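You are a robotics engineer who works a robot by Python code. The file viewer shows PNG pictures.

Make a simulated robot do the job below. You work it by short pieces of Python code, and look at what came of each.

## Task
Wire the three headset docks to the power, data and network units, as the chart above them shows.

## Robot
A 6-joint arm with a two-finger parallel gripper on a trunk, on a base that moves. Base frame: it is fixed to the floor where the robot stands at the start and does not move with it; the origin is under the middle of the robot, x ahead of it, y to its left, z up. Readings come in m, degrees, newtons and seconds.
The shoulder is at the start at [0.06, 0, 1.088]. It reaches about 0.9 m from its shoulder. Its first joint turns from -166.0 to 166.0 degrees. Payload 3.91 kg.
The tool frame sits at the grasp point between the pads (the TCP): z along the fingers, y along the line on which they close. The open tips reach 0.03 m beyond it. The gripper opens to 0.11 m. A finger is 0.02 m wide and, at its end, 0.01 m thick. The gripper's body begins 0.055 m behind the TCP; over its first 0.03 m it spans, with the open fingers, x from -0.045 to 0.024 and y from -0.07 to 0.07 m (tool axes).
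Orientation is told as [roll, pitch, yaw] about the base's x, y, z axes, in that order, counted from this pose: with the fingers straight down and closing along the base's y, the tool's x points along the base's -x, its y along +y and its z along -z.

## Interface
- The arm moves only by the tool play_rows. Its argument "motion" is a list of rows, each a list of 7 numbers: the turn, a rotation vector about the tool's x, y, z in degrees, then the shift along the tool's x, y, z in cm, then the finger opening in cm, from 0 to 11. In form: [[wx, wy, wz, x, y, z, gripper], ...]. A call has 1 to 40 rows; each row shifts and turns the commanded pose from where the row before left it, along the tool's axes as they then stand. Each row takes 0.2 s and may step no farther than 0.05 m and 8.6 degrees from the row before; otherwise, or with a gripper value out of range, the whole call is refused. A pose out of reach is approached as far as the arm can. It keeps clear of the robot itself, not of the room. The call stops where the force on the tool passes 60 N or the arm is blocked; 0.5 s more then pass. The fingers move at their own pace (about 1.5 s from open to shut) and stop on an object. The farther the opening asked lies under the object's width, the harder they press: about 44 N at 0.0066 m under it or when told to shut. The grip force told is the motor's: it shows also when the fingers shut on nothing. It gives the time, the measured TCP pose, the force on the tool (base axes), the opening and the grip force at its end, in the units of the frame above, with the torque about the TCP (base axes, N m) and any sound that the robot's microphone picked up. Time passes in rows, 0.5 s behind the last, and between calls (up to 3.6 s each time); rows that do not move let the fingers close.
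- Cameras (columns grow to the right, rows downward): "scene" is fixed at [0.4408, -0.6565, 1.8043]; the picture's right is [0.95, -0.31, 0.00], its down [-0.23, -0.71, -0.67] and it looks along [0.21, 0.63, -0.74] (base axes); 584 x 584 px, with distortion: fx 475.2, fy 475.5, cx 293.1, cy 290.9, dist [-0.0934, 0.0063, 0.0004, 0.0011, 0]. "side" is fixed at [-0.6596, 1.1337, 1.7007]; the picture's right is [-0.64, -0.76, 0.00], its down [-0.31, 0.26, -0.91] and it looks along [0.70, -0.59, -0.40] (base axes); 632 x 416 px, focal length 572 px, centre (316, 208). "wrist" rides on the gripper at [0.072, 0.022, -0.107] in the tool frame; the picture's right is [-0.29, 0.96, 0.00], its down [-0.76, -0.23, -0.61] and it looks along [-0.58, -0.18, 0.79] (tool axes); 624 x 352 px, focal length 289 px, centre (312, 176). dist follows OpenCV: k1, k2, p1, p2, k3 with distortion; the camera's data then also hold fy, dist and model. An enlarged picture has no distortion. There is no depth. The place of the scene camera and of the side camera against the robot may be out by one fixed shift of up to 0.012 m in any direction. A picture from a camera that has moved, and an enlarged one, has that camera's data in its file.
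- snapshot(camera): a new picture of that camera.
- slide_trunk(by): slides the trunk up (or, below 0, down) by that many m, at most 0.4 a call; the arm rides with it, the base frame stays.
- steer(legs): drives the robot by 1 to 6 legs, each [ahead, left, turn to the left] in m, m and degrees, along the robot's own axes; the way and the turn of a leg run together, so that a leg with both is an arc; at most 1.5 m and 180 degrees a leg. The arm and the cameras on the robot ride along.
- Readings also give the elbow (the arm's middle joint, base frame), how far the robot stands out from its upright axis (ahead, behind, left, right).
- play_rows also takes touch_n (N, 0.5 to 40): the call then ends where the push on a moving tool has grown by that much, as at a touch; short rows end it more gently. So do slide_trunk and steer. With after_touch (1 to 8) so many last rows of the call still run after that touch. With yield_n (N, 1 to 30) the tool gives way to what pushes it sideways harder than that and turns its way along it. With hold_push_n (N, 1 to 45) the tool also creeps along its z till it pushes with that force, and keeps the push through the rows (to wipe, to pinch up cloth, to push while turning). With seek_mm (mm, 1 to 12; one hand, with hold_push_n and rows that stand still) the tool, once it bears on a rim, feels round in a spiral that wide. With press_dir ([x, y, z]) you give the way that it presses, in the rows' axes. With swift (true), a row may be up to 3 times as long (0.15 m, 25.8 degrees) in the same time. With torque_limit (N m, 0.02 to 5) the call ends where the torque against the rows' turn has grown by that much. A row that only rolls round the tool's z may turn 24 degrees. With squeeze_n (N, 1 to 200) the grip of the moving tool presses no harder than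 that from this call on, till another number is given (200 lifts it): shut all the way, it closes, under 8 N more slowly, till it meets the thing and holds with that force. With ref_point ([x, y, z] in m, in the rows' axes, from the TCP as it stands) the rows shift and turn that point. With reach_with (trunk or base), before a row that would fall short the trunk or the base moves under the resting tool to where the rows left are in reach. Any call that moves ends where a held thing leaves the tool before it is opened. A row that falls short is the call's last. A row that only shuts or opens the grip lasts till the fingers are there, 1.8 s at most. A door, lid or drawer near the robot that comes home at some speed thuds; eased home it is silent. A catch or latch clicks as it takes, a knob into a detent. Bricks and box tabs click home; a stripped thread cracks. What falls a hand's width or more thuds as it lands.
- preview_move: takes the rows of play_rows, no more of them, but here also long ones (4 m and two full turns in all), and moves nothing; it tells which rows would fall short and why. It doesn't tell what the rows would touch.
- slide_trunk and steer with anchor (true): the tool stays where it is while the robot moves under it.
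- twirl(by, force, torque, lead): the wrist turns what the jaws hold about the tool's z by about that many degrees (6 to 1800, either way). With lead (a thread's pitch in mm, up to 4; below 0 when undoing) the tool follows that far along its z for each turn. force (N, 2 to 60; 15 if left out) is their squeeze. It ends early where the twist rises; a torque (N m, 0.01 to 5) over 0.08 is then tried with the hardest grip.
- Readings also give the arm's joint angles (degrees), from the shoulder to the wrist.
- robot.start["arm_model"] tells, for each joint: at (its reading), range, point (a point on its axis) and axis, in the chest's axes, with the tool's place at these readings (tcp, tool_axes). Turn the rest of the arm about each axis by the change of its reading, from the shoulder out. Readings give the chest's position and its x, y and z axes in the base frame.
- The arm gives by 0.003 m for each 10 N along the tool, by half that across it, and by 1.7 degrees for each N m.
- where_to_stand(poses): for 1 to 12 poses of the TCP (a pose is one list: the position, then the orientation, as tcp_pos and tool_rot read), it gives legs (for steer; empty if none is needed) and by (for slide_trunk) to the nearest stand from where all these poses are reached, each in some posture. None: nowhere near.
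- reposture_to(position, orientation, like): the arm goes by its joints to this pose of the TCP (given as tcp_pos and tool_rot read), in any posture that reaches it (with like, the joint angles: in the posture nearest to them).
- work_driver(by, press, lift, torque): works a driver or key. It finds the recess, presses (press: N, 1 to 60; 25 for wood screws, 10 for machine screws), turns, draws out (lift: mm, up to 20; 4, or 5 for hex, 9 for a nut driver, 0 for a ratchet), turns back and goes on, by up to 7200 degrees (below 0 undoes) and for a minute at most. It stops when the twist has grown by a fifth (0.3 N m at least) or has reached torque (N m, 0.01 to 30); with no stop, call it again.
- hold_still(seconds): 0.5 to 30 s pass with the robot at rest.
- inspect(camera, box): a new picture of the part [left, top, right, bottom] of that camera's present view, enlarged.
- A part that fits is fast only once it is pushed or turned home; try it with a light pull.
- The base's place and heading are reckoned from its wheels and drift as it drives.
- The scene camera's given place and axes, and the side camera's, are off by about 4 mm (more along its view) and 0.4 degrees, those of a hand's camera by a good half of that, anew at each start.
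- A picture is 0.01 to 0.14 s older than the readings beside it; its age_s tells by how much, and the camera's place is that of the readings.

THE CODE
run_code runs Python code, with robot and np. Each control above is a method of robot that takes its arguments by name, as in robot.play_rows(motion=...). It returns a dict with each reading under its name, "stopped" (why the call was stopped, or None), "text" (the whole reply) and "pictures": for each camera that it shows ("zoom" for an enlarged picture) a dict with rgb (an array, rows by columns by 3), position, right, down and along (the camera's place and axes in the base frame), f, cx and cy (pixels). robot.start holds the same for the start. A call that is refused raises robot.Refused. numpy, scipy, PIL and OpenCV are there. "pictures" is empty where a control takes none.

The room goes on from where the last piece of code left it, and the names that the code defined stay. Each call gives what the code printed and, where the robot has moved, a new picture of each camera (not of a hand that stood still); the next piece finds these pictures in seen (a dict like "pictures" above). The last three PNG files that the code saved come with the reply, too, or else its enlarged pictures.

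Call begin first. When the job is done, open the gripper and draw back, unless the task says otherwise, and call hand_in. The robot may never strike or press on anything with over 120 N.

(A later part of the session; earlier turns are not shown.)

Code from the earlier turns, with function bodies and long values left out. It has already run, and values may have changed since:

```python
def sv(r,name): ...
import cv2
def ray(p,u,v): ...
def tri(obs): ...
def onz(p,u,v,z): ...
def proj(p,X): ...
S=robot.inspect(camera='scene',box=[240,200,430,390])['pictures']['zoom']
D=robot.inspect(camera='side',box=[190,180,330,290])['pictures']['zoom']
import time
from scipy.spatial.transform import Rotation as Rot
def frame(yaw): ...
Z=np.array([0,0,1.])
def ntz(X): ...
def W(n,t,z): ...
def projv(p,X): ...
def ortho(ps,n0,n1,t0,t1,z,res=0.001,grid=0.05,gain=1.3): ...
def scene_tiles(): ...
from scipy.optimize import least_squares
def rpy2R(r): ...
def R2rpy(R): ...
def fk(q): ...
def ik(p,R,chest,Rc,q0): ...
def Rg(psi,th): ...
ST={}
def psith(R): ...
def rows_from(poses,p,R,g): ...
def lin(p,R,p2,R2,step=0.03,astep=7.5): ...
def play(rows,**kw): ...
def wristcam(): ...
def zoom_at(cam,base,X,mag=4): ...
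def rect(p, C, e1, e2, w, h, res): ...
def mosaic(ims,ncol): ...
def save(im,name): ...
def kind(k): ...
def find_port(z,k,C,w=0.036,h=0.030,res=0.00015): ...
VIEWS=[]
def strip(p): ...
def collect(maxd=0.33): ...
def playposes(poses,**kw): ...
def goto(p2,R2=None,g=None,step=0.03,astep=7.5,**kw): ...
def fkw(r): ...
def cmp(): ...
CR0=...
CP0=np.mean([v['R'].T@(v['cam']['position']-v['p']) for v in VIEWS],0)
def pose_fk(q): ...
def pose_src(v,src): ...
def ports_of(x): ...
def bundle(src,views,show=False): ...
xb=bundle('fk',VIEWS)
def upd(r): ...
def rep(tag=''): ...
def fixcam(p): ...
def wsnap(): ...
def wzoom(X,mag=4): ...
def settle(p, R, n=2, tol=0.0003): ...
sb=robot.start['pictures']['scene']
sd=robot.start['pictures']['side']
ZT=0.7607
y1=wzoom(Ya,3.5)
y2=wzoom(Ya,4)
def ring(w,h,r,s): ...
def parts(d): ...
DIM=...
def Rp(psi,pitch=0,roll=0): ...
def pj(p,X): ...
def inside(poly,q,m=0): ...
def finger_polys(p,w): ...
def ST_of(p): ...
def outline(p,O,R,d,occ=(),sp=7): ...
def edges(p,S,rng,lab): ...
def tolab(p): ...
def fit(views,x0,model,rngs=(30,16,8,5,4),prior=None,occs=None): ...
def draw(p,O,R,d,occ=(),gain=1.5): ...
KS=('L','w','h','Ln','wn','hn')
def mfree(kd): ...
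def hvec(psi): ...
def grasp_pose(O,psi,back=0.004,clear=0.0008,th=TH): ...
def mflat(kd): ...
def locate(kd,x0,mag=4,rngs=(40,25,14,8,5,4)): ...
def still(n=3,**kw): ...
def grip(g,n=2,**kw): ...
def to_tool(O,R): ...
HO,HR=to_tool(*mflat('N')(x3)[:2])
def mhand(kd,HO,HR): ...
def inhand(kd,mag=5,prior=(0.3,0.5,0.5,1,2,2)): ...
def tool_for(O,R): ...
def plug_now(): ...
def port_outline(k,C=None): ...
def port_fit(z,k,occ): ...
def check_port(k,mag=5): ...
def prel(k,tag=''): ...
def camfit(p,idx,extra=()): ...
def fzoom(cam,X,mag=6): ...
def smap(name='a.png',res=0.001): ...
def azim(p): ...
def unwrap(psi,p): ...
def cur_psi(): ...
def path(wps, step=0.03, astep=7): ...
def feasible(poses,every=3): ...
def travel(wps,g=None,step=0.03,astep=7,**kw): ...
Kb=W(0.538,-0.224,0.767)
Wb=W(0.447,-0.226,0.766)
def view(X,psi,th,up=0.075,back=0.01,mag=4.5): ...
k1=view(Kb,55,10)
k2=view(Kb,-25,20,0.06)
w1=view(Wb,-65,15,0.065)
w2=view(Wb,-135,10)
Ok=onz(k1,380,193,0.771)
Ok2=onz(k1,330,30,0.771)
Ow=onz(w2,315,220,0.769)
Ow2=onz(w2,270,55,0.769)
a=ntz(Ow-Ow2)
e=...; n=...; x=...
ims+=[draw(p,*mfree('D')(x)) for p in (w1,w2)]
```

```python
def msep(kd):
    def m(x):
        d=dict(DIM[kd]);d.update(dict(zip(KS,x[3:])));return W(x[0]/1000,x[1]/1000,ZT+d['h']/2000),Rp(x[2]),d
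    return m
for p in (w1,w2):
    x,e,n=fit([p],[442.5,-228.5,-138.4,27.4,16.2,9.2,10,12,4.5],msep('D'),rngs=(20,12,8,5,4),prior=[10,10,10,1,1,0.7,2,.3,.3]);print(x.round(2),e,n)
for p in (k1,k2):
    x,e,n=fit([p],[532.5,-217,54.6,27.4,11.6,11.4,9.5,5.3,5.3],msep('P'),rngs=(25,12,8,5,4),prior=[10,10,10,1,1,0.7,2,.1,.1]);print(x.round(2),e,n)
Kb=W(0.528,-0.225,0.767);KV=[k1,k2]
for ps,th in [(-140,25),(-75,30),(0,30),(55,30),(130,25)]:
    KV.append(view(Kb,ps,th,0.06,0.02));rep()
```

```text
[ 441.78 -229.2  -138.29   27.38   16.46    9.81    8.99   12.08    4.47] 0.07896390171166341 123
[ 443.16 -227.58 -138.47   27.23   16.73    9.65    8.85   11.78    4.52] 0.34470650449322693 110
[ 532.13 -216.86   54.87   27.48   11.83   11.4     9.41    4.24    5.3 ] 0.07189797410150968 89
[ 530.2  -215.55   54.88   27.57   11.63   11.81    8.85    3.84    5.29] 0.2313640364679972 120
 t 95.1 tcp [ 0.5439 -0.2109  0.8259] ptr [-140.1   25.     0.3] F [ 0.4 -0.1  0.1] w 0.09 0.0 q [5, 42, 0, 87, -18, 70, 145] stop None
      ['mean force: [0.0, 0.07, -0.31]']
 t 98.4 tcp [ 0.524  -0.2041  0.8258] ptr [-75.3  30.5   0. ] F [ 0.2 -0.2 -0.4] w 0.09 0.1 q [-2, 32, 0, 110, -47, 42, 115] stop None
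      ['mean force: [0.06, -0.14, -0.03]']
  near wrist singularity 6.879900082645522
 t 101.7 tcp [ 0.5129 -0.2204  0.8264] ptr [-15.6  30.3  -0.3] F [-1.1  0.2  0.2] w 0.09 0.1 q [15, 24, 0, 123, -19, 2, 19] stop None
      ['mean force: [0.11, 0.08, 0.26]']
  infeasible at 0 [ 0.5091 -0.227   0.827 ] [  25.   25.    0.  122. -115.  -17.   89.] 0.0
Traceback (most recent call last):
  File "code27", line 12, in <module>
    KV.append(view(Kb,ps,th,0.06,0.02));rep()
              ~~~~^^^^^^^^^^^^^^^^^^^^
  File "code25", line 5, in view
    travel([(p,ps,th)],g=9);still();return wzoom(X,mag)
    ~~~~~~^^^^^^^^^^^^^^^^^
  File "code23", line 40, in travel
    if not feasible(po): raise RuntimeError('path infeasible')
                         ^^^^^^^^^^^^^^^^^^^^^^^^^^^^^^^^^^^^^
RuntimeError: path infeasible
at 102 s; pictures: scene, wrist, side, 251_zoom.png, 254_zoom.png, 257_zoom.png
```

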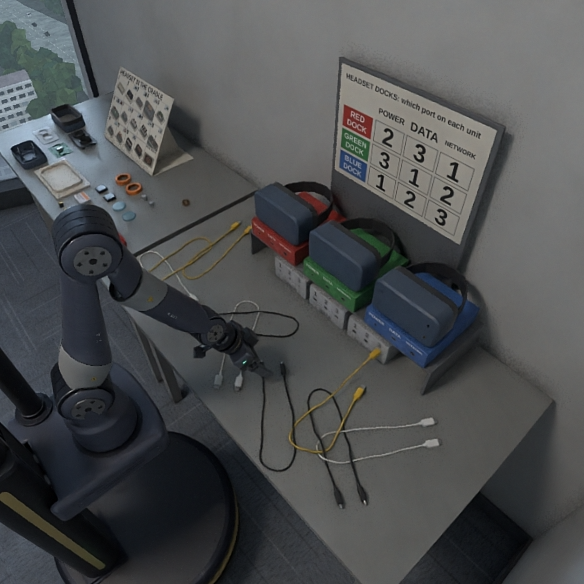

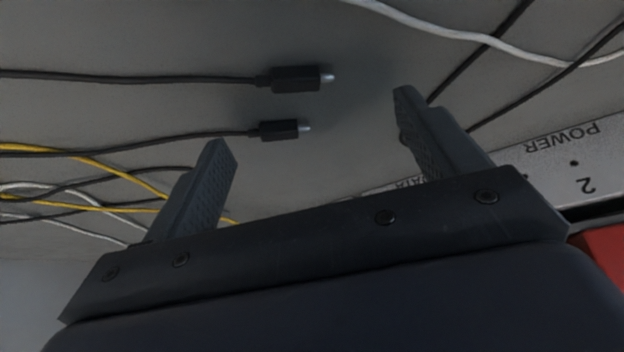

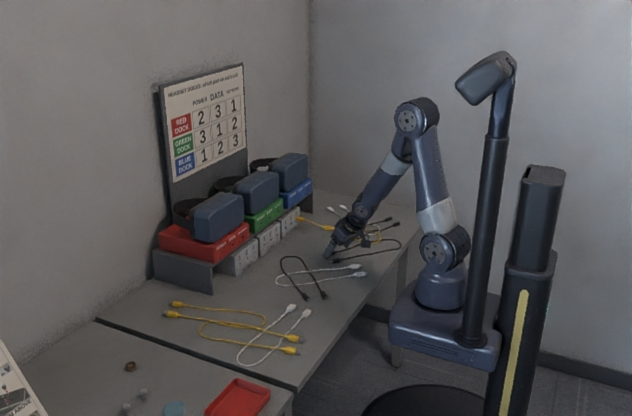

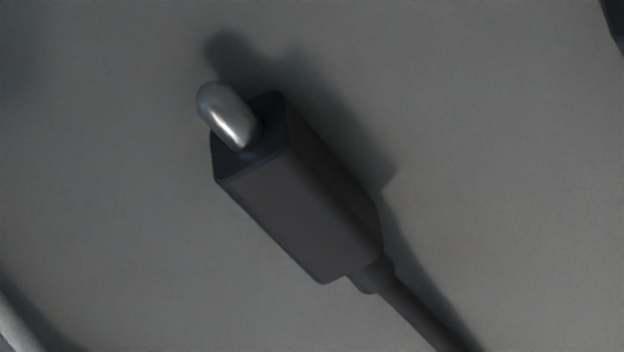

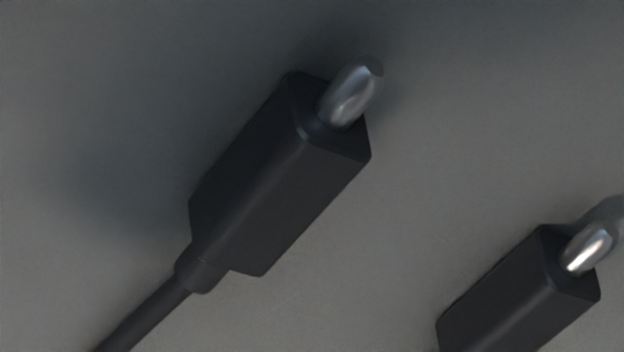

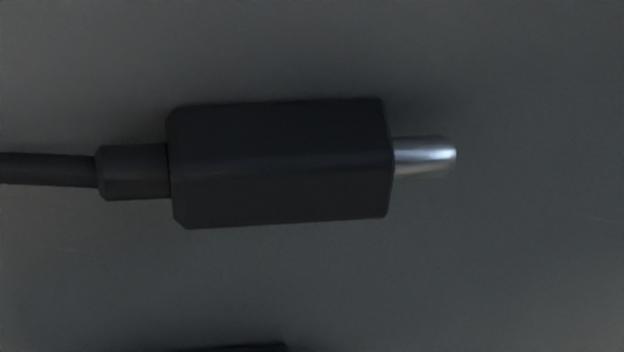

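```python
def sync():
    upd(robot.hold_still(seconds=0.5));ST['cp']=ST['p'].copy();ST['cR']=ST['R'].copy()
sync();rep()
ps,th=cur_psi()
goto(ST['cp']+0.03*Z,Rg(ps,10),astep=4);still();rep();sync()
def playposes(poses,**kw):
    rows=rows_from(poses,ST['cp'],ST['cR'],ST['g'])
    r=play(rows,**kw)
    ST['cp'],ST['cR']=poses[-1][0].copy(),poses[-1][1].copy()
    da=np.degrees(Rot.from_matrix(ST['cR']@ST['R'].T).magnitude())
    if r['stopped'] or np.linalg.norm(ST['cp']-ST['p'])>0.012 or da>3:
        print('  RESYNC',(r['stopped'] or '')[:60],ntz(ST['p']-ST['cp']),round(da,1));ST['cp']=ST['p'].copy();ST['cR']=ST['R'].copy();ST['short']=True
    else: ST['short']=False
    return r
travel([(Kb+0.08*Z,55,10)])
for ps,th in [(55,30),(130,25)]:
    KV.append(view(Kb,ps,th,0.06,0.02));rep()
DIM['P'].update(L=27.4,w=11.7,h=11.6,Ln=9.3,wn=5.3,hn=5.3,rn=2.6);DIM['D'].update(L=27.3,w=16.5,h=9.7,Ln=9,wn=12,hn=4.5)
DIM['N']['L']=27.4
KO=[];ims=[]
for p in KV:
    x,e,n=fit([p],[531.2,-216.3,54.8],mflat('P'),rngs=(40,25,12,8,5,4),prior=[10,10,10]);print(x.round(2),round(e,2),n);KO.append(x);ims.append(cv2.resize(draw(p,*mflat('P')(x)),None,fx=.6,fy=.6))
save(mosaic(ims,3),'a.png')
```

```text
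t 102.2 tcp [ 0.5129 -0.2204  0.8264] ptr [-15.7  30.3  -0.3] F [ 0.2 -0.3  0.4] w 0.09 0.0 q [15, 24, 0, 123, -19, 2, 20] stop None
      ['mean force: [0.2, 0.01, -0.17]']
 t 104.5 tcp [ 0.5118 -0.2201  0.8559] ptr [-15.5  10.   -0.1] F [-0.3  1.3  0.4] w 0.09 0.0 q [16, 23, 0, 109, 0, 38, 1] stop None
      ['mean force: [0.08, 0.04, -0.34]']
 t 109.3 tcp [ 0.5169 -0.2415  0.8273] ptr [54.9 30.  -0.1] F [ 0.1 -0.3 -0.6] w 0.09 0.1 q [34, 33, 0, 106, 42, 48, -119] stop None
      ['mean force: [-0.11, -0.03, -0.1]']
 t 112.5 tcp [ 0.5412 -0.2395  0.8271] ptr [130.   24.9  -0.2] F [ 0.6 -0.7  0.5] w 0.09 0.2 q [23, 45, 0, 82, 12, 76, -158] stop None
      ['mean force: [0.34, 0.04, 0.1]']
[ 532.02 -216.94   55.04] 0.47 84
[ 530.22 -215.65   54.96] 0.48 112
[ 530.46 -215.7    55.03] 0.48 71
[ 530.47 -213.92   55.05] 0.51 95
[ 531.   -216.14   54.41] 0.58 110
[ 533.98 -218.31   50.32] 0.98 72
[ 533.2  -214.88   54.92] 0.47 98
at 113 s; pictures: scene, wrist, side, a.png
```

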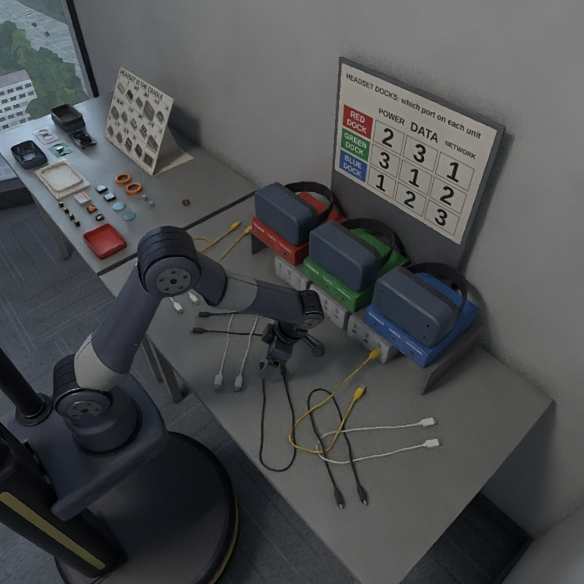

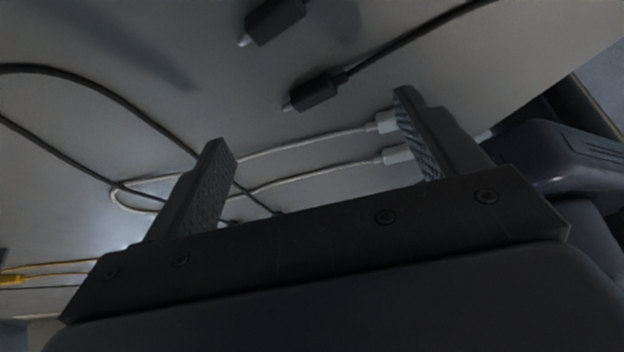

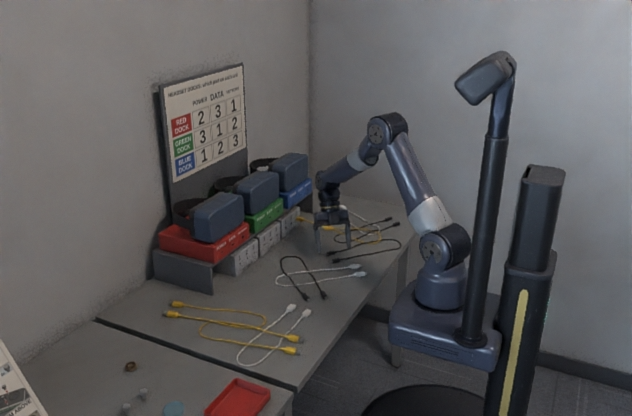

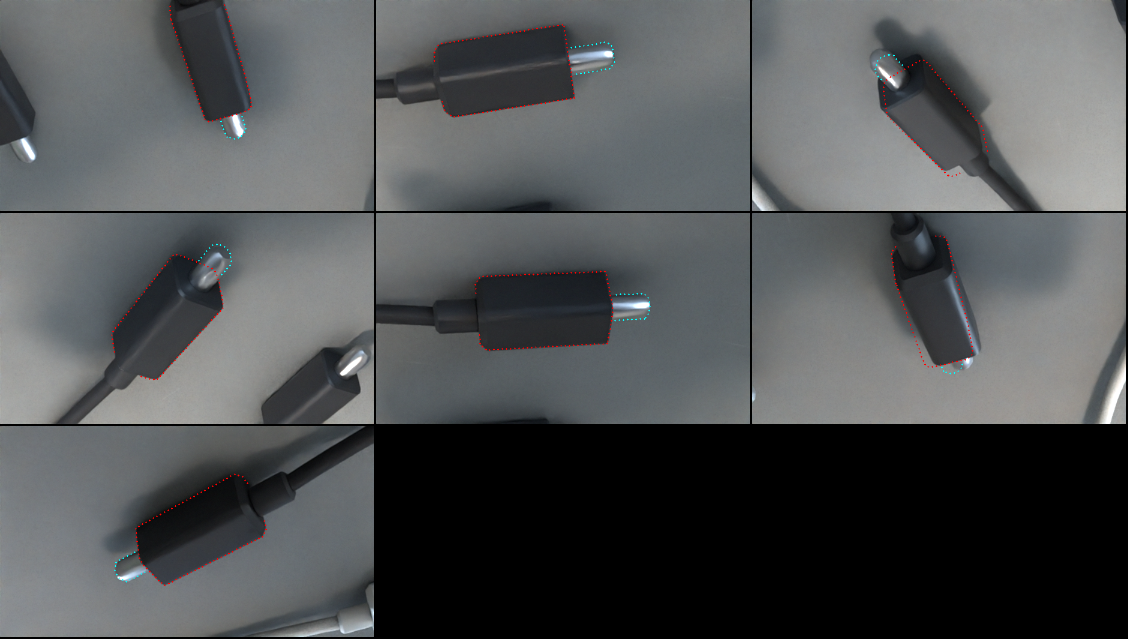

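```python
def feat(p,kd):
    rgb=p['rgb'].astype(np.float32)
    if kd=='N': f=((rgb[...,0]+rgb[...,1])/2-rgb[...,2])/(rgb.max(2)+15)*1.2
    elif kd=='D': f=np.log(rgb.mean(2)+10)
    else: f=-np.log(rgb.mean(2)+5)
    return cv2.GaussianBlur(f,(0,0),1.2)
def samp(f,Q): return cv2.remap(f,Q[...,0].astype(np.float32),Q[...,1].astype(np.float32),cv2.INTER_LINEAR,borderMode=cv2.BORDER_REPLICATE)
def coarse(p,kd,x0,occ=(),span=90,dpsi=12):
    f=feat(p,kd);m=mflat(kd);best=None;g=np.arange(-span,span+1,2.);G=np.stack(np.meshgrid(g,g),-1).reshape(-1,2)
    mask=np.ones(f.shape,np.float32)
    for o in occ: cv2.fillConvexPoly(mask,np.round(o).astype(np.int32),0)
    for dp in np.arange(-dpsi,dpsi+.1,2):
        x=np.array(x0,float);x[2]+=dp;big={**p,'rgb':np.zeros((1400,1600,3),np.uint8),'cx':p['cx']+500,'cy':p['cy']+500}
        Sx=[s for s in outline(big,*m(x),sp=10)[0] if s[0]==0];q=np.array([s[4] for s in Sx])-500;nr=np.array([s[5] for s in Sx])
        Q=G[:,None]+q[None];sc=(np.clip(samp(f,Q-3*nr)-samp(f,Q+3*nr),-0.1,0.3)*samp(mask,Q)).mean(1);j=sc.argmax()
        if best is None or sc[j]>best[0]:
            O,R,d=m(x);c=O-0.0135*R[:,0];uv=pj(p,c)+G[j]+0.5;c2=onz(p,*uv,c[2]);best=(sc[j],np.r_[x[:2]+ntz(c2-c)[:2]*1000,x[2]])
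    return best[1]
_edges0=edges
def edges(p,S,rng,lab):
    f=feat(p,KD[0]);out=_edges0(p,[s for s in S if s[0]==1],rng,lab);out=[e[:6]+(e[6]*0.3,) for e in out];ss=np.arange(-rng,rng+.01,0.5)
    for (i,a,b,fr,q,nr) in S:
        if i: continue
        tg=np.array([-nr[1],nr[0]]);v=samp(f,q+ss[:,None,None]*nr+np.array([-2,0,2])[None,:,None]*tg).mean(1)
        g=-np.gradient(v);j=(g*np.exp(-0.5*(ss/rng)**2)).argmax()
        if g[j]>0.006 and 0<j<len(ss)-1: out.append((i,a,b,fr,q+ss[j]*nr,nr,min(g[j]/0.025,1)))
    return out
KD=['P']
def flatfit(z,kd,x0,occ=(),span=90,dpsi=12):
    KD[0]=kd;x=coarse(z,kd,x0,occ,span,dpsi)
    if span>40: x=coarse(z,kd,x,occ,20,4)
    return fit([z],x,mflat(kd),rngs=(8,5,4),occs=[occ],prior=[5,5,10])
KO=[];ims=[];t0=time.time();PV=[]
for j,(kd,vs,x0) in enumerate([('P',KV,[531.2,-216.3,54.8]),('D',[w1,w2],[442.5,-228.5,-138.4]),('N',[y1,y2],[642,-386.7,13.3])]):
  for p in vs:
    x,e,n=flatfit(p,kd,x0);print(kd,x.round(2),round(e,2),n);ims.append(cv2.resize(draw(p,*mflat(kd)(x)),None,fx=.5,fy=.5))
    O,R,d=mflat(kd)(x);c=O-0.0135*R[:,0]-p['position'];tp,tR=ST_of(p)
    PV.append((j,kd,tp,tR,np.array([c@p['right'],c@p['down']])/(c@p['along']),O-0.0135*R[:,0]))
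print(time.time()-t0);save(mosaic(ims,4),'a.png')
def f2(x,full=False):
    Pp=ports_of(x[6:16]);res=[];CRx=CR0@Rot.from_rotvec(x[3:6]).as_matrix();r2=[]
    for v in VIEWS:
        p,R=pose_fk(v['q']);o=p+R@(CP0+x[:3]);Rw=R@CRx
        for k,xy in v['obs'].items():
            y=Rw.T@(Pp[k]-o);res.append((y[:2]-xy*y[2])*1000/np.sqrt(len(v['obs']))*1.5)
    for j,kd,p,R,xy,_ in PV:
        X=np.r_[x[17+2*j:19+2*j],x[16]+DIM[kd]['h']/2000];y=(R@CRx).T@(X-p-R@(CP0+x[:3]));r2.append((y[:2]-xy*y[2])*1000)
    if full: return np.array(res),np.array(r2)
    return np.r_[np.ravel(res),np.ravel(r2),x[:3]/0.003*0.3,x[3:6]/0.005*0.3]
x0=np.r_[xb,ZT,np.concatenate([[v for v in PV if v[0]==j][0][5][:2] for j in range(3)])]
s=least_squares(f2,x0);a,b=f2(s.x,True);print(a.std(),b.round(2).tolist());print('cam',(s.x[:3]*1000).round(2),np.degrees(s.x[3:6]).round(2),s.x[6:17]);xb2=s.x
```

```text
P [ 531.99 -216.95   55.09] 0.06 84
P [ 530.23 -215.65   54.91] 0.44 112
P [ 531.94 -213.71   54.84] 0.48 83
P [ 530.44 -213.87   55.24] 0.47 89
P [ 530.94 -216.14   54.73] 0.54 109
P [ 532.36 -217.04   54.97] 0.11 86
P [ 533.23 -214.92   54.86] 0.43 98
D [ 441.79 -229.23 -138.32] 0.32 116
D [ 443.19 -227.63 -138.27] 0.5 104
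N [ 641.74 -386.05   14.33] 0.9 132
N [ 641.77 -386.79   13.12] 0.45 99
9.12670636177063
0.19098505834222151 [[0.08, 0.33], [0.07, 0.29], [-0.03, -0.0], [0.02, 0.37], [-0.12, -0.22], [0.4, 0.01], [0.02, -0.28], [0.05, -0.23], [0.17, 0.13], [0.14, -0.25], [-0.17, -0.01]]
cam [-0.28  1.97 -2.35] [-0.08  0.07  0.05] [ 0.7648 23.4977  0.7995  0.8852 -0.2093 -0.2095  0.0418  0.1496  0.0579  0.2247  0.7612]
at 113 s; pictures: a.png
```

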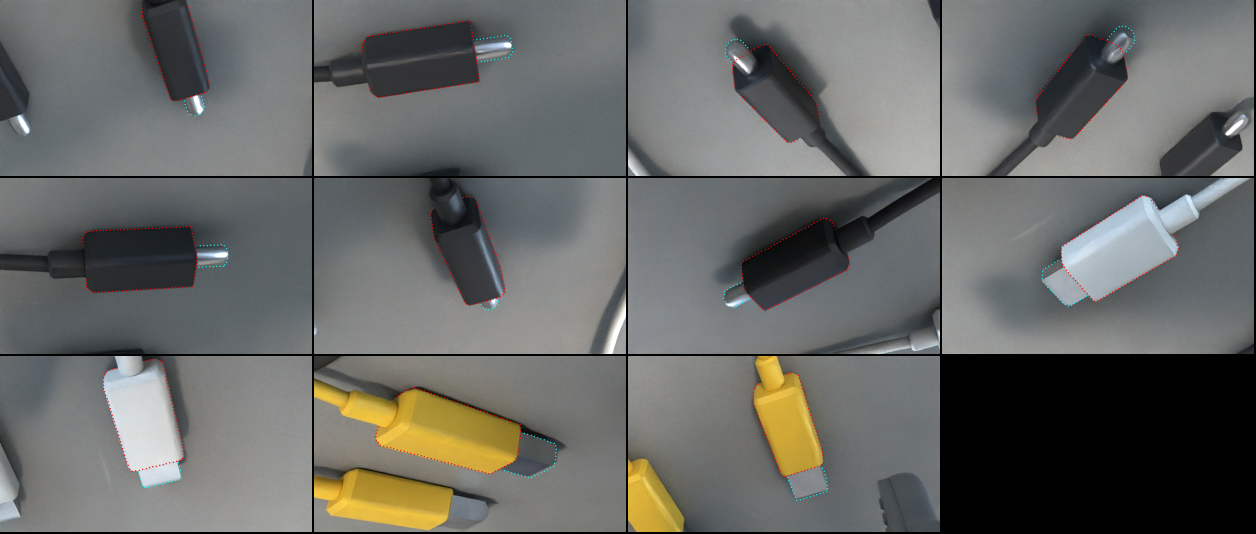

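```python
PORT=ports_of(xb2[6:16]);YAW=xb2[7];N,T=frame(YAW);ZT=xb2[16]
CP=CP0+xb2[:3];CR=CR0@Rot.from_rotvec(xb2[3:6]).as_matrix()
FIX={'scene':camfit(S,0),'side':camfit(D,1)};BASE={'scene':{**sb,**FIX['scene']},'side':{**sd,**FIX['side']}}
def locate(kd,x0,mag=4,span=90,dpsi=12):
    O,R,d=mflat(kd)(x0);z=wzoom(O-0.012*R[:,0],mag);occ=finger_polys(z,ST['w'])
    x,e,n=flatfit(z,kd,x0,occ,span,dpsi);print('  plug',x.round(1),'res',round(e,2),n)
    return x,(e,n),draw(z,*mflat(kd)(x),occ)
def approach(kd,x0,th=30,zs=0.90,g=4.0,via=()):
    x0=np.array(x0,float);p,R=grasp_pose(mflat(kd)(x0)[0],x0[2],th=th);ps=unwrap(x0[2],p);x0[2]=ps
    c=ST['cp'].copy();ps0,th0=cur_psi();c[2]=max(c[2],zs);top=p.copy();top[2]=zs
    travel([(c,ps0,min(th0,15)),*via,(top,ps,15),(p+0.035*Z,ps,th)],g=g);still();sync();rep('hover')
    x,q,im=locate(kd,x0,3.5);ST['x']=x;ST['kd']=kd;ST['th']=th
    return im
def grasp():
    global HO,HR
    kd=ST['kd'];x=ST['x'];th=ST['th'];ST['g']=DIM[kd]['w']/10+1.4
    p,R=grasp_pose(mflat(kd)(x)[0],x[2],clear=0.0005,th=th)
    goto(p+0.016*Z,R,step=0.01);still();settle(p+0.016*Z,R,1)
    x2,q,im0=locate(kd,x,4,30,4)
    if np.linalg.norm(x2[:2]-x[:2])>3 or abs(x2[2]-x[2])>4: save(im0,'a.png');raise RuntimeError('plug fit jumped')
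    x=x2;p,R=grasp_pose(mflat(kd)(x)[0],x[2],clear=0.0005,th=th)
    goto(p,R,step=0.003,touch_n=5)
    if ST['short']: rep();save(wsnap()['rgb'],'a.png');raise RuntimeError('touched on the way down')
    still(2);rep('down')
    x2,q,im1=locate(kd,x,4,16,2)
    grip(0,1);still(3);rep('closed')
    O,Rr,d=mflat(kd)(x2);HO=ST['R'].T@(O-ST['p']);HO[1]=HY[0];ps,_,_=psith(ST['R']);HR=ST['R'].T@Rp(ps)
    goto(ST['cp']+0.03*Z,step=0.01);still(2);print('  in hand',(HO*1000).round(1))
    KD[0]=kd;xh,z,im2=inhand(kd);ST['xh']=xh
    return [im1,im2]
HY=[0.0003]
im=approach('P',[531.7,-215.3,55]);ims=grasp();save(mosaic([im]+ims,2),'a.png')
```

```text
[ 0.0001  0.0013 -0.011   0.0046 -0.0005  0.0009] 1.209163248043251
[-0.0034  0.0022 -0.0028 -0.0031  0.0015 -0.0016] 0.6352210964546773
hover t 117.5 tcp [ 0.5155 -0.2376  0.829 ] ptr [54.6 30.1 -0.2] F [ 0.1 -0.6 -0.2] w 0.0398 0.2 q [33, 33, 0, 106, 43, 48, -119] stop None
      ['mean force: [-0.47, 0.11, 0.17]']
  plug [ 532.2 -215.    55.1] res 0.4 65
  plug [ 532.2 -215.1   55.1] res 0.45 72
down t 122.1 tcp [ 0.5173 -0.239   0.793 ] ptr [55.2 30.1 -0.1] F [ 1.4 -0.6  0.2] w 0.0256 0.1 q [33, 38, 0, 106, 46, 44, -124] stop None
      ['mean force: [-0.21, -0.06, 0.32]']
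  plug [ 531.3 -215.2   55.2] res 0.3 71
closed t 123.6 tcp [ 0.5163 -0.2392  0.7932] ptr [55.1 29.6 -0. ] F [ 0.6 -0.1  0.2] w 0.0104 44.0 q [33, 38, 0, 106, 45, 44, -124] stop None
      ['mean force: [0.18, -0.17, -0.11]']
  in hand [-11.7   0.3  36.7]
in-hand shift (along,left,up,yaw,pitch,roll) [ 0.1 -0.2  0.3 -0.1 -0.1  0.3] res 0.07 25
at 125 s; pictures: scene, wrist, side, a.png
```

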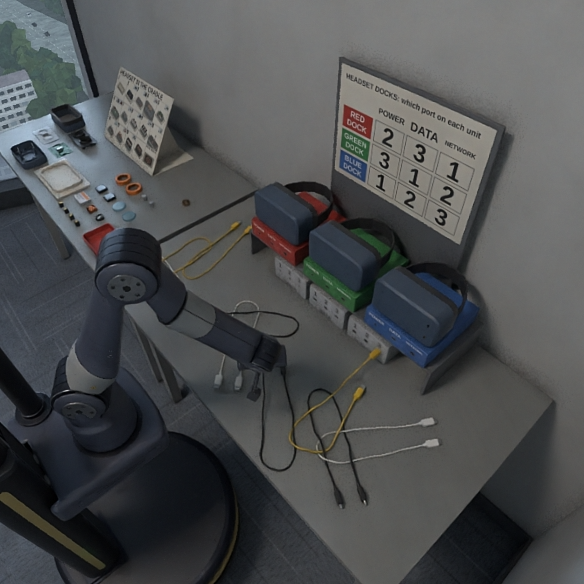

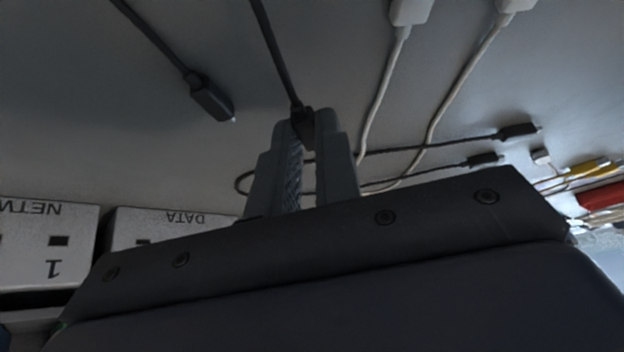

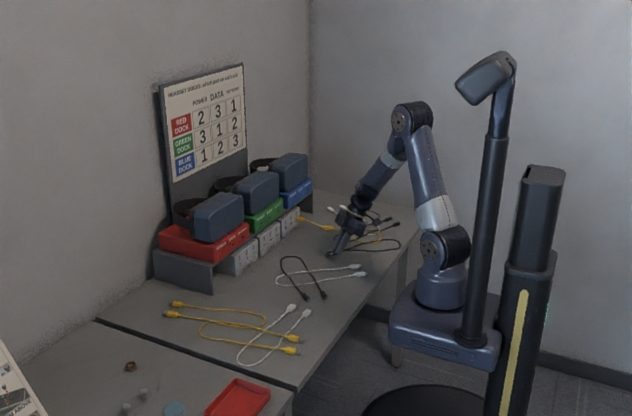

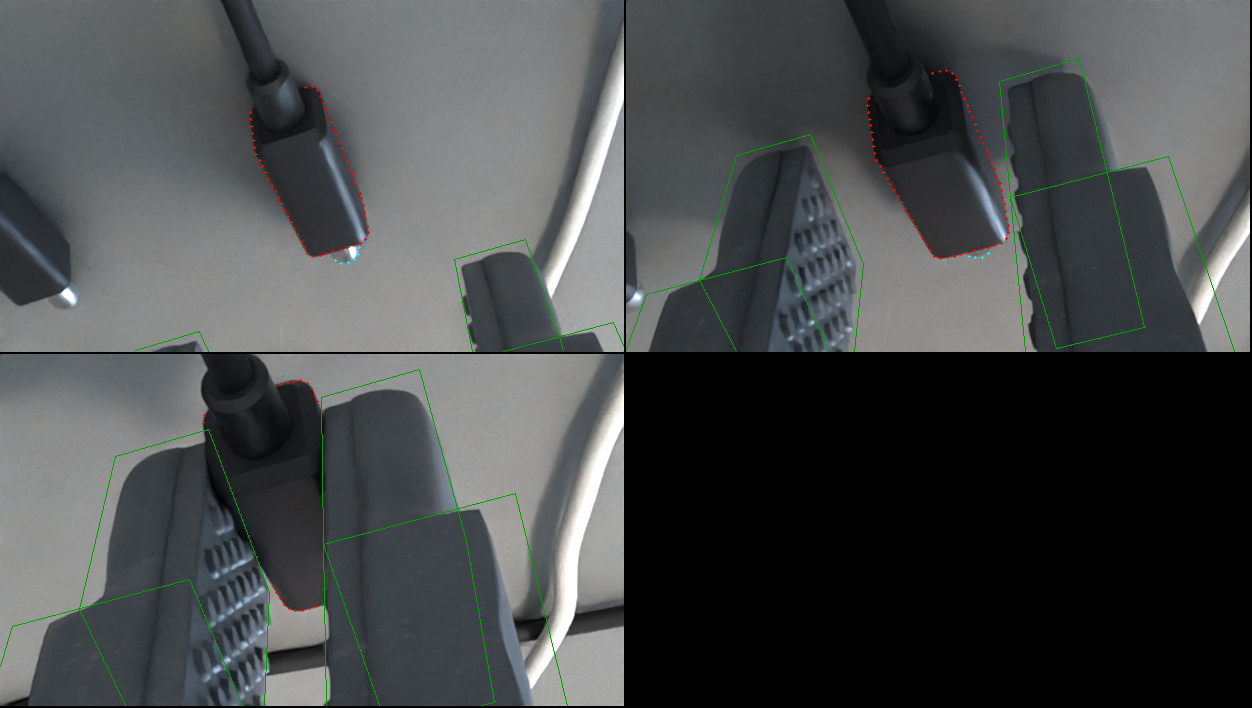

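```python
def carry(k,via=(),zs=None,side=-0.034):
    th=ST['th'];p,R=tool_for(PORT[k]-0.045*N+side*T+0.004*Z,Rp(0))
    zs=zs or max(p[2]+0.05,0.88);c=ST['cp'].copy();c[2]=max(zs,c[2]);ps0,th0=cur_psi()
    top=p-0.04*N;top[2]=max(zs if not via else 0,p[2]+0.03)
    travel([(c,ps0,min(th0,20)),*via,(top,0,20),(p,0,th)],step=0.025,astep=6);goto(p,R);still();sync();rep('at port')
def sight(k):
    z=wzoom(PORT[k],6);f,im=find_port(z,k,PORT[k],0.026,0.022)
    if f is None: save(z['rgb'],'a.png');raise RuntimeError('port not seen')
    d=f[1]-PORT[k];print('  port',k,'seen-model mm',(ntz(d)*1000).round(2),'area',round(f[2],1));ST['d']=d
    if np.linalg.norm(d)>0.004: save(z['rgb'],'a.png');raise RuntimeError('port far off')
    return im
def lineup(k,dz=0,dt=0):
    kd=kind(k);KD[0]=kd;xh,z,im=inhand(kd)
    C=PORT[k]+ST['d']+(dz-xh[2]*0.7)*0.001*Z+(dt-xh[1]*0.7)*0.001*T
    p,R=tool_for(C-0.04*N,Rp(0));goto(p,R,step=0.01)
    p,R=tool_for(C-(DIM[kd]['Ln']/1000+0.005)*N,Rp(0));goto(p,R,step=0.006,touch_n=5);still(2);prel(k,'lined')
    return im
def meanF():
    r=ST['r'];return ntz(np.array(r.get('mean force',r['force'])))
def push(k,fmax=16):
    kd=kind(k);Ln=DIM[kd]['Ln'];snap=False
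    goto(ST['cp']+(Ln/1000+0.002)*N,step=0.0012,touch_n=5);e=prel(k,'in');snap='heard' in ST['r']['text']
    if e[0]<-Ln+2.2: print('  STUCK at the rim');return False
    for i in range(12):
        playposes([(ST['cp']+0.0015*N,ST['cR'])]+[(ST['cp']+0.0015*N,ST['cR'])]*2);e=prel(k,str(i));F=meanF();snap|='snap' in ST['r']['text']
        if F[0]<-fmax and (snap or F[0]<-fmax-8): break
    print('  snap',snap);return snap and e[0]>-2.5
def release(k,back=0.05):
    kd=kind(k);F=meanF()
    playposes([(ST['cp']+F[0]*0.00035*N,ST['cR'])]*3);F=meanF()
    for i in range(5):
        playposes([(ST['cp']+np.clip((F[0]-3.2)*0.00035,-0.0015,0)*N,ST['cR'])]*3);F=meanF()
        if F[0]>2.3: break
    e=prel(k,'pull');playposes([(ST['cp']+(F[0]+1)*0.00035*N,ST['cR'])]*3)
    grip(DIM[kd]['w']/10+0.9,3);sync()
    goto(ST['cp']-0.03*ST['cR'][:,2],step=0.01);goto(ST['cp']-0.025*N+0.015*Z,g=4);still(2)
    z=wzoom(PORT[k]-0.015*N,4.5);KD[0]=kd
    m=lambda x:(PORT[k]+W(x[0],x[1],x[2])/1000,Rp(x[3],x[4]),DIM[kd])
    return draw(z,*m([0,0,0,0,0]))
k='P3';carry(k);im0=sight(k);im1=lineup(k);ok=push(k)
save(mosaic([im0,im1,check_port(k)[1],fzoom('side',PORT[k],10)['rgb']],2),'a.png')
```

```text
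at port t 130.6 tcp [ 0.6922 -0.1368  0.8295] ptr [ 0.3 29.4 -0.2] F [-0.4  0.7  0.3] w 0.0104 44.0 q [2, 41, 0, 91, 3, 19, -5] stop None
      ['mean force: [0.33, -0.25, -0.49]']
  port P3 seen-model mm [ 0.   -0.08  0.1 ] area 34.4
in-hand shift (along,left,up,yaw,pitch,roll) [-0.  -0.1  0.3  0.2 -0.1 -0.1] res 0.07 26
lined plug-port mm [-15.    0.1  -0.1] F [-0.6  0.5 -0.4] M [ 0.01 -0.    0.01] w 0.0104 ['mean force: [-0.61, -0.26, -0.11]']
  RESYNC stopped in row 10: the force on the tool changed by as much  [-0.0039 -0.0003 -0.0001] 0.5
in plug-port mm [-7.1 -0.3 -0.5] F [-0.6  1.1 -0.2] M [0.02 0.01 0.02] w 0.0104 ['stopped in row 10: the force on the tool changed by as much as was asked; the commanded po']
  STUCK at the rim
port P3 seen minus model (left,up) mm None 0 plug-port [-7.1 -0.3 -0.5]
at 137 s; pictures: scene, wrist, side, a.png
```

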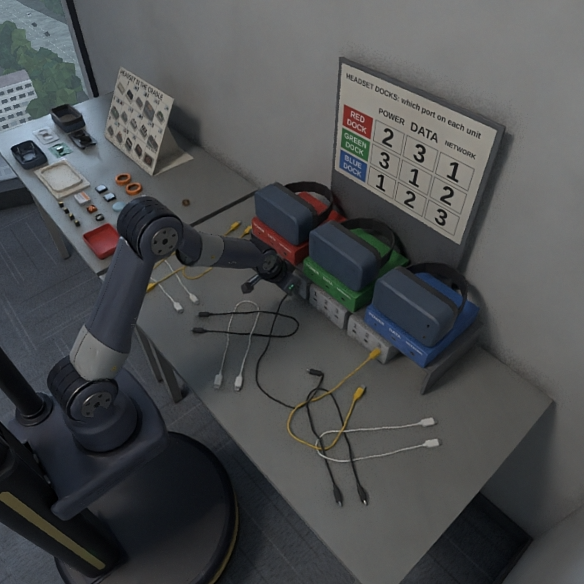

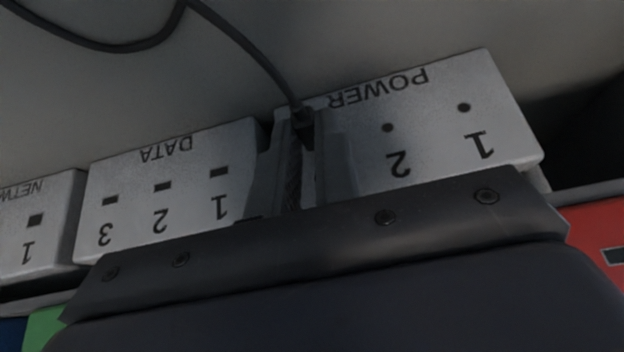

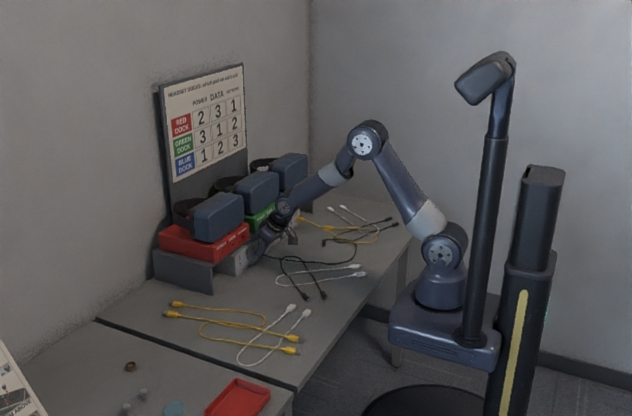

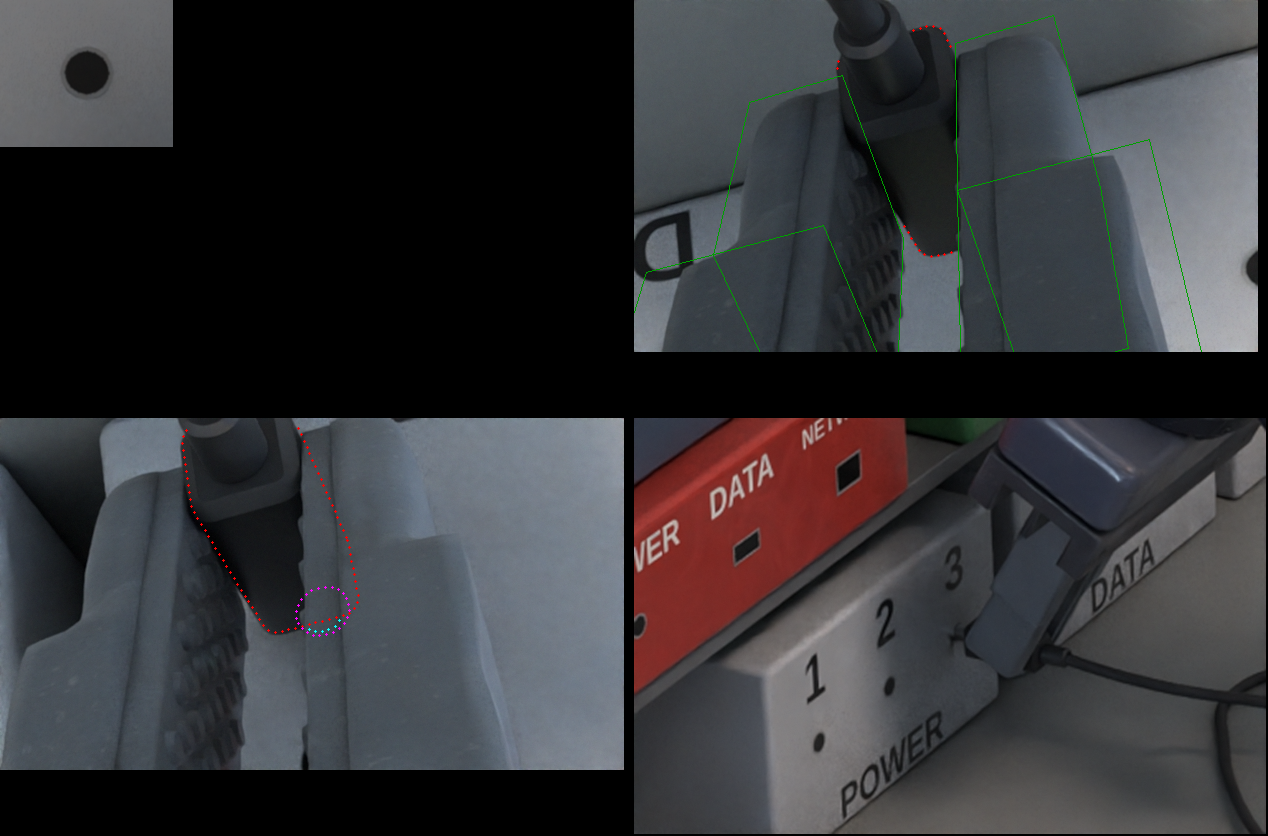

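```python
def press(k,fmax=14,n=12,flim=22):
    snap=False
    for i in range(n):
        playposes([(ST['cp']+0.0015*N,ST['cR'])]*3);e=prel(k,str(i));F=meanF();snap|='snap' in ST['r']['text']
        if (F[0]<-fmax and snap) or F[0]<-flim: break
    print('  snap',snap);return snap and e[0]>-2.5
ok=press(k,flim=18)
save(mosaic([check_port(k)[1],fzoom('side',PORT[k],10)['rgb']],2),'a.png')
```

```text
0 plug-port mm [-6.5 -0.3 -0.4] F [-3.3  0.5  0.4] M [0.01 0.06 0.02] w 0.0104 ['mean force: [-3.19, -0.61, -0.05]']
1 plug-port mm [-5.6 -0.4 -0.2] F [-5.3 -0.1  0.5] M [-0.02  0.14  0.06] w 0.0104 ['mean force: [-5.01, -2.24, 0.09]']
2 plug-port mm [-5.3 -0.3 -1.3] F [-7.6  1.2  0.3] M [0.04 0.18 0.01] w 0.0104 ['mean force: [-7.59, -2.95, 1.05]']
3 plug-port mm [-4.1 -0.3 -0.2] F [-9.5  1.   0.5] M [-0.05  0.19  0.03] w 0.0104 ['mean force: [-8.53, -3.44, 0.47]']
4 plug-port mm [-2.4 -0.2 -0.2] F [-8.2 -0.5 -0.5] M [0.03 0.23 0.05] w 0.0104 ['mean force: [-7.9, -3.81, 0.19]']
5 plug-port mm [-0.6 -0.2 -0.2] F [-8.8 -0.3  0.8] M [-0.01  0.21  0.05] w 0.0104 ['mean force: [-7.82, -3.19, -0.11]', 'heard: snap']
6 plug-port mm [-0.1 -0.1 -0.4] F [-10.    0.8   0.9] M [0.02 0.27 0.04] w 0.0104 ['mean force: [-8.44, -3.13, 0.37]']
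7 plug-port mm [ 0.8 -0.1 -0.1] F [-12.6   0.6   1.6] M [ 0.02  0.27 -0.03] w 0.0104 ['mean force: [-12.01, -4.86, 2.04]']
8 plug-port mm [ 1.  -0.1 -0.6] F [-15.2  -0.1   2. ] M [ 0.02  0.29 -0.01] w 0.0104 ['mean force: [-15.11, -6.34, 2.46]']
  snap True
port P3 seen minus model (left,up) mm None 0 plug-port [ 1.  -0.1 -0.6]
at 143 s; pictures: scene, wrist, side, a.png
```

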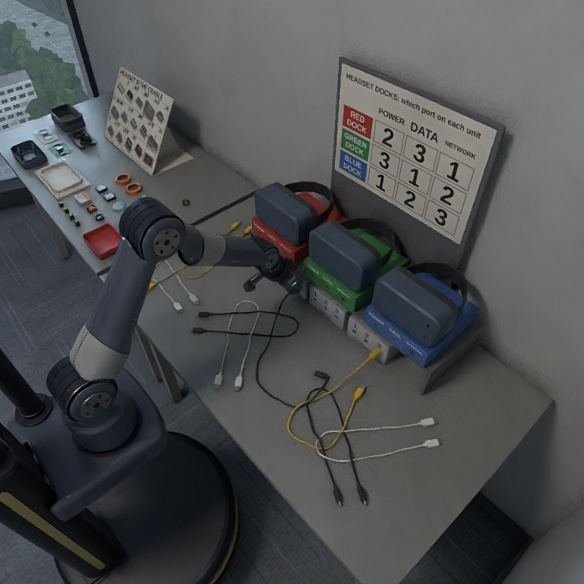

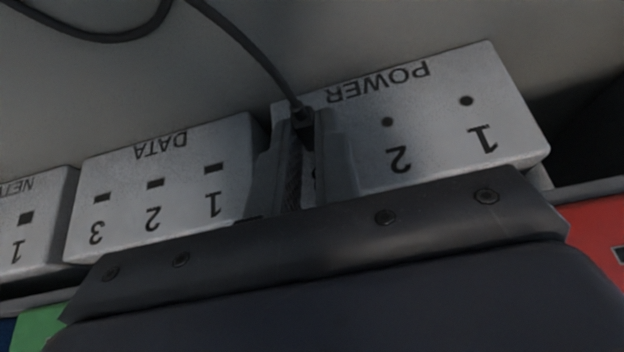

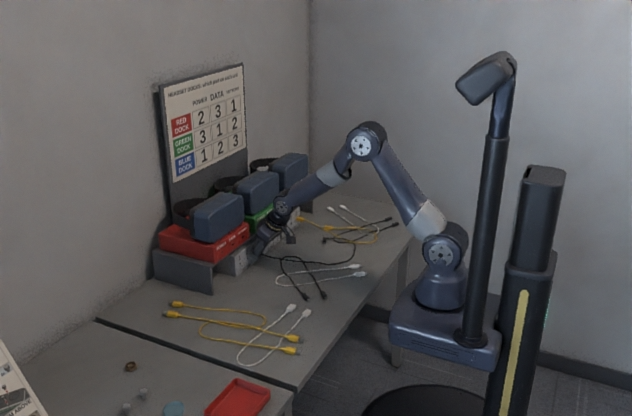

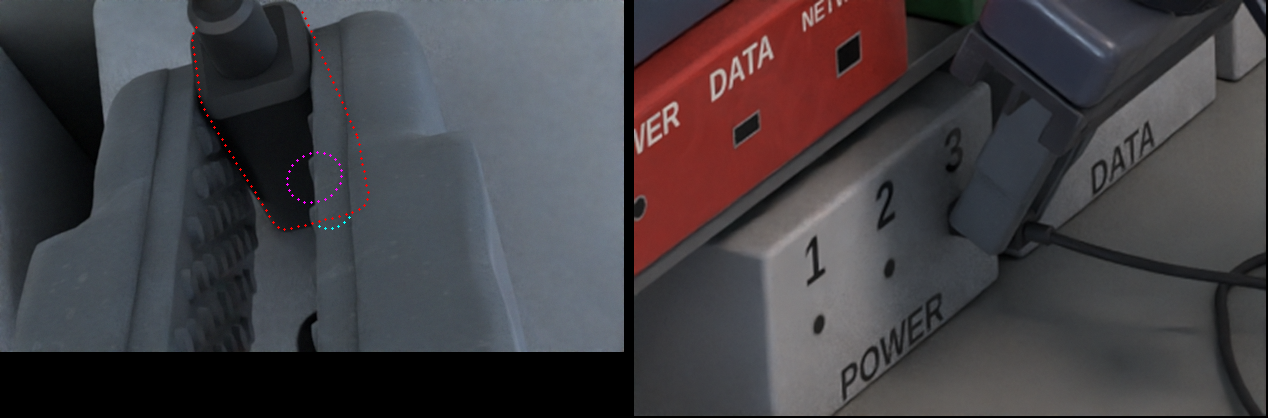

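```python
im=release(k);save(im,'b.png')
def park():
    c=ST['cp'].copy();c[2]=max(c[2],0.98);ps0,_=cur_psi();n=ntz(c);n[0]=min(n[0],0.62)
    travel([(W(*n),ps0,12),(W(0.40,0.02,1.15),0,0)],step=0.045,astep=8)
park();smap();
```

```text
pull plug-port mm [-0.9  0.2 -0.4] F [ 1.8  1.5 -2. ] M [ 0.01 -0.05  0.07] w 0.0104 ['mean force: [2.23, 2.9, -1.46]']
at 154 s; pictures: scene, wrist, side, b.png, a.png
```

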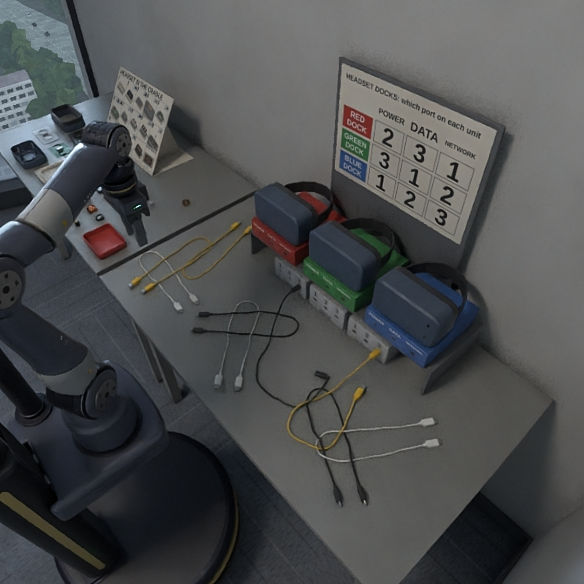

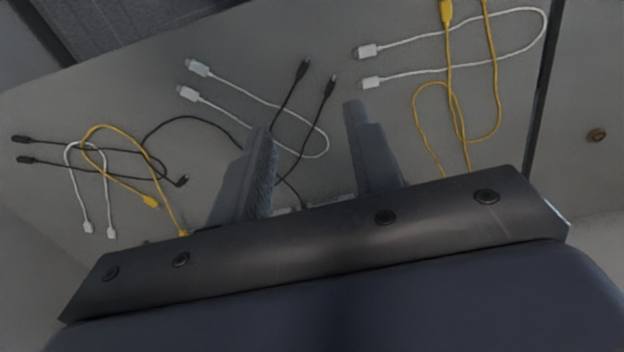

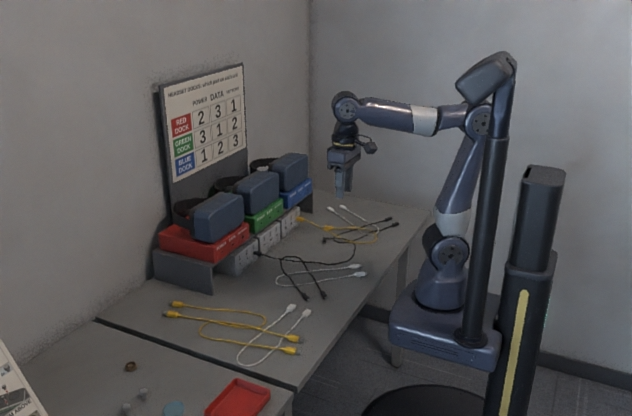

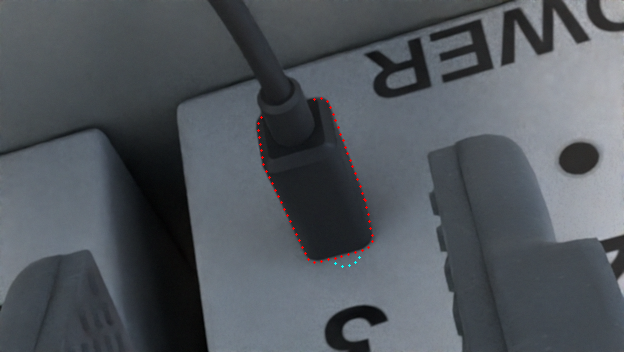

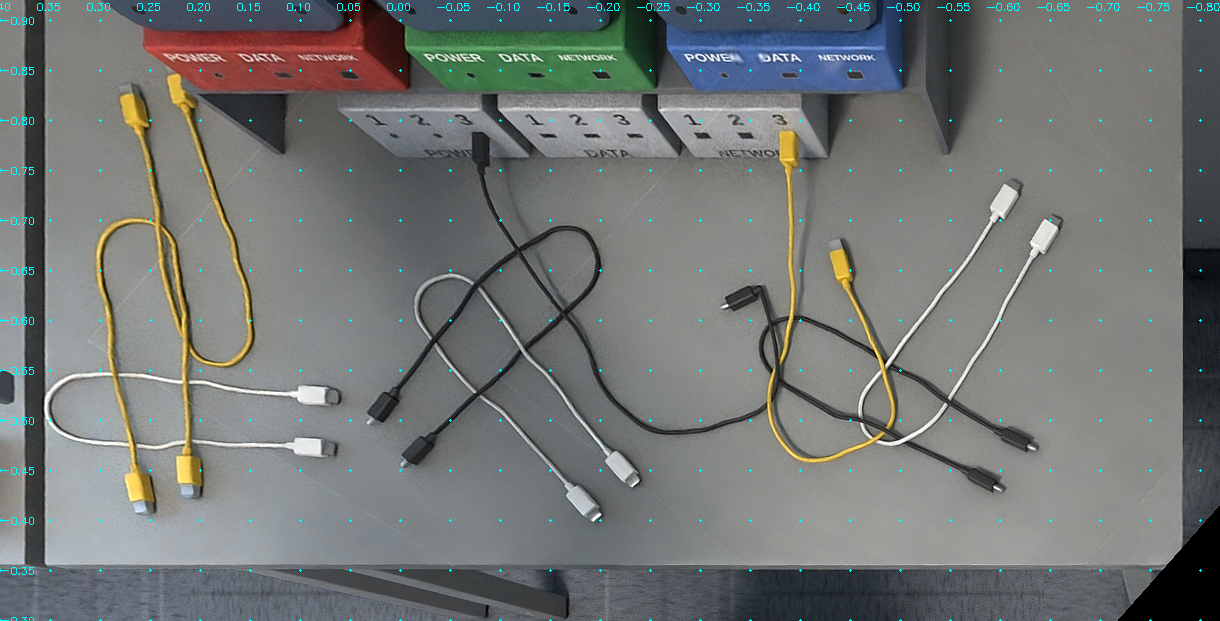

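```python
def gain(p,g=1.4): return np.clip(p['rgb']*g,0,255).astype(np.uint8)
save(mosaic([gain(fzoom('scene',W(0.55,-0.38,ZT),6)),gain(fzoom('side',W(0.56,-0.38,ZT),6))],2),'a.png')
```

```text
at 154 s; pictures: a.png
```

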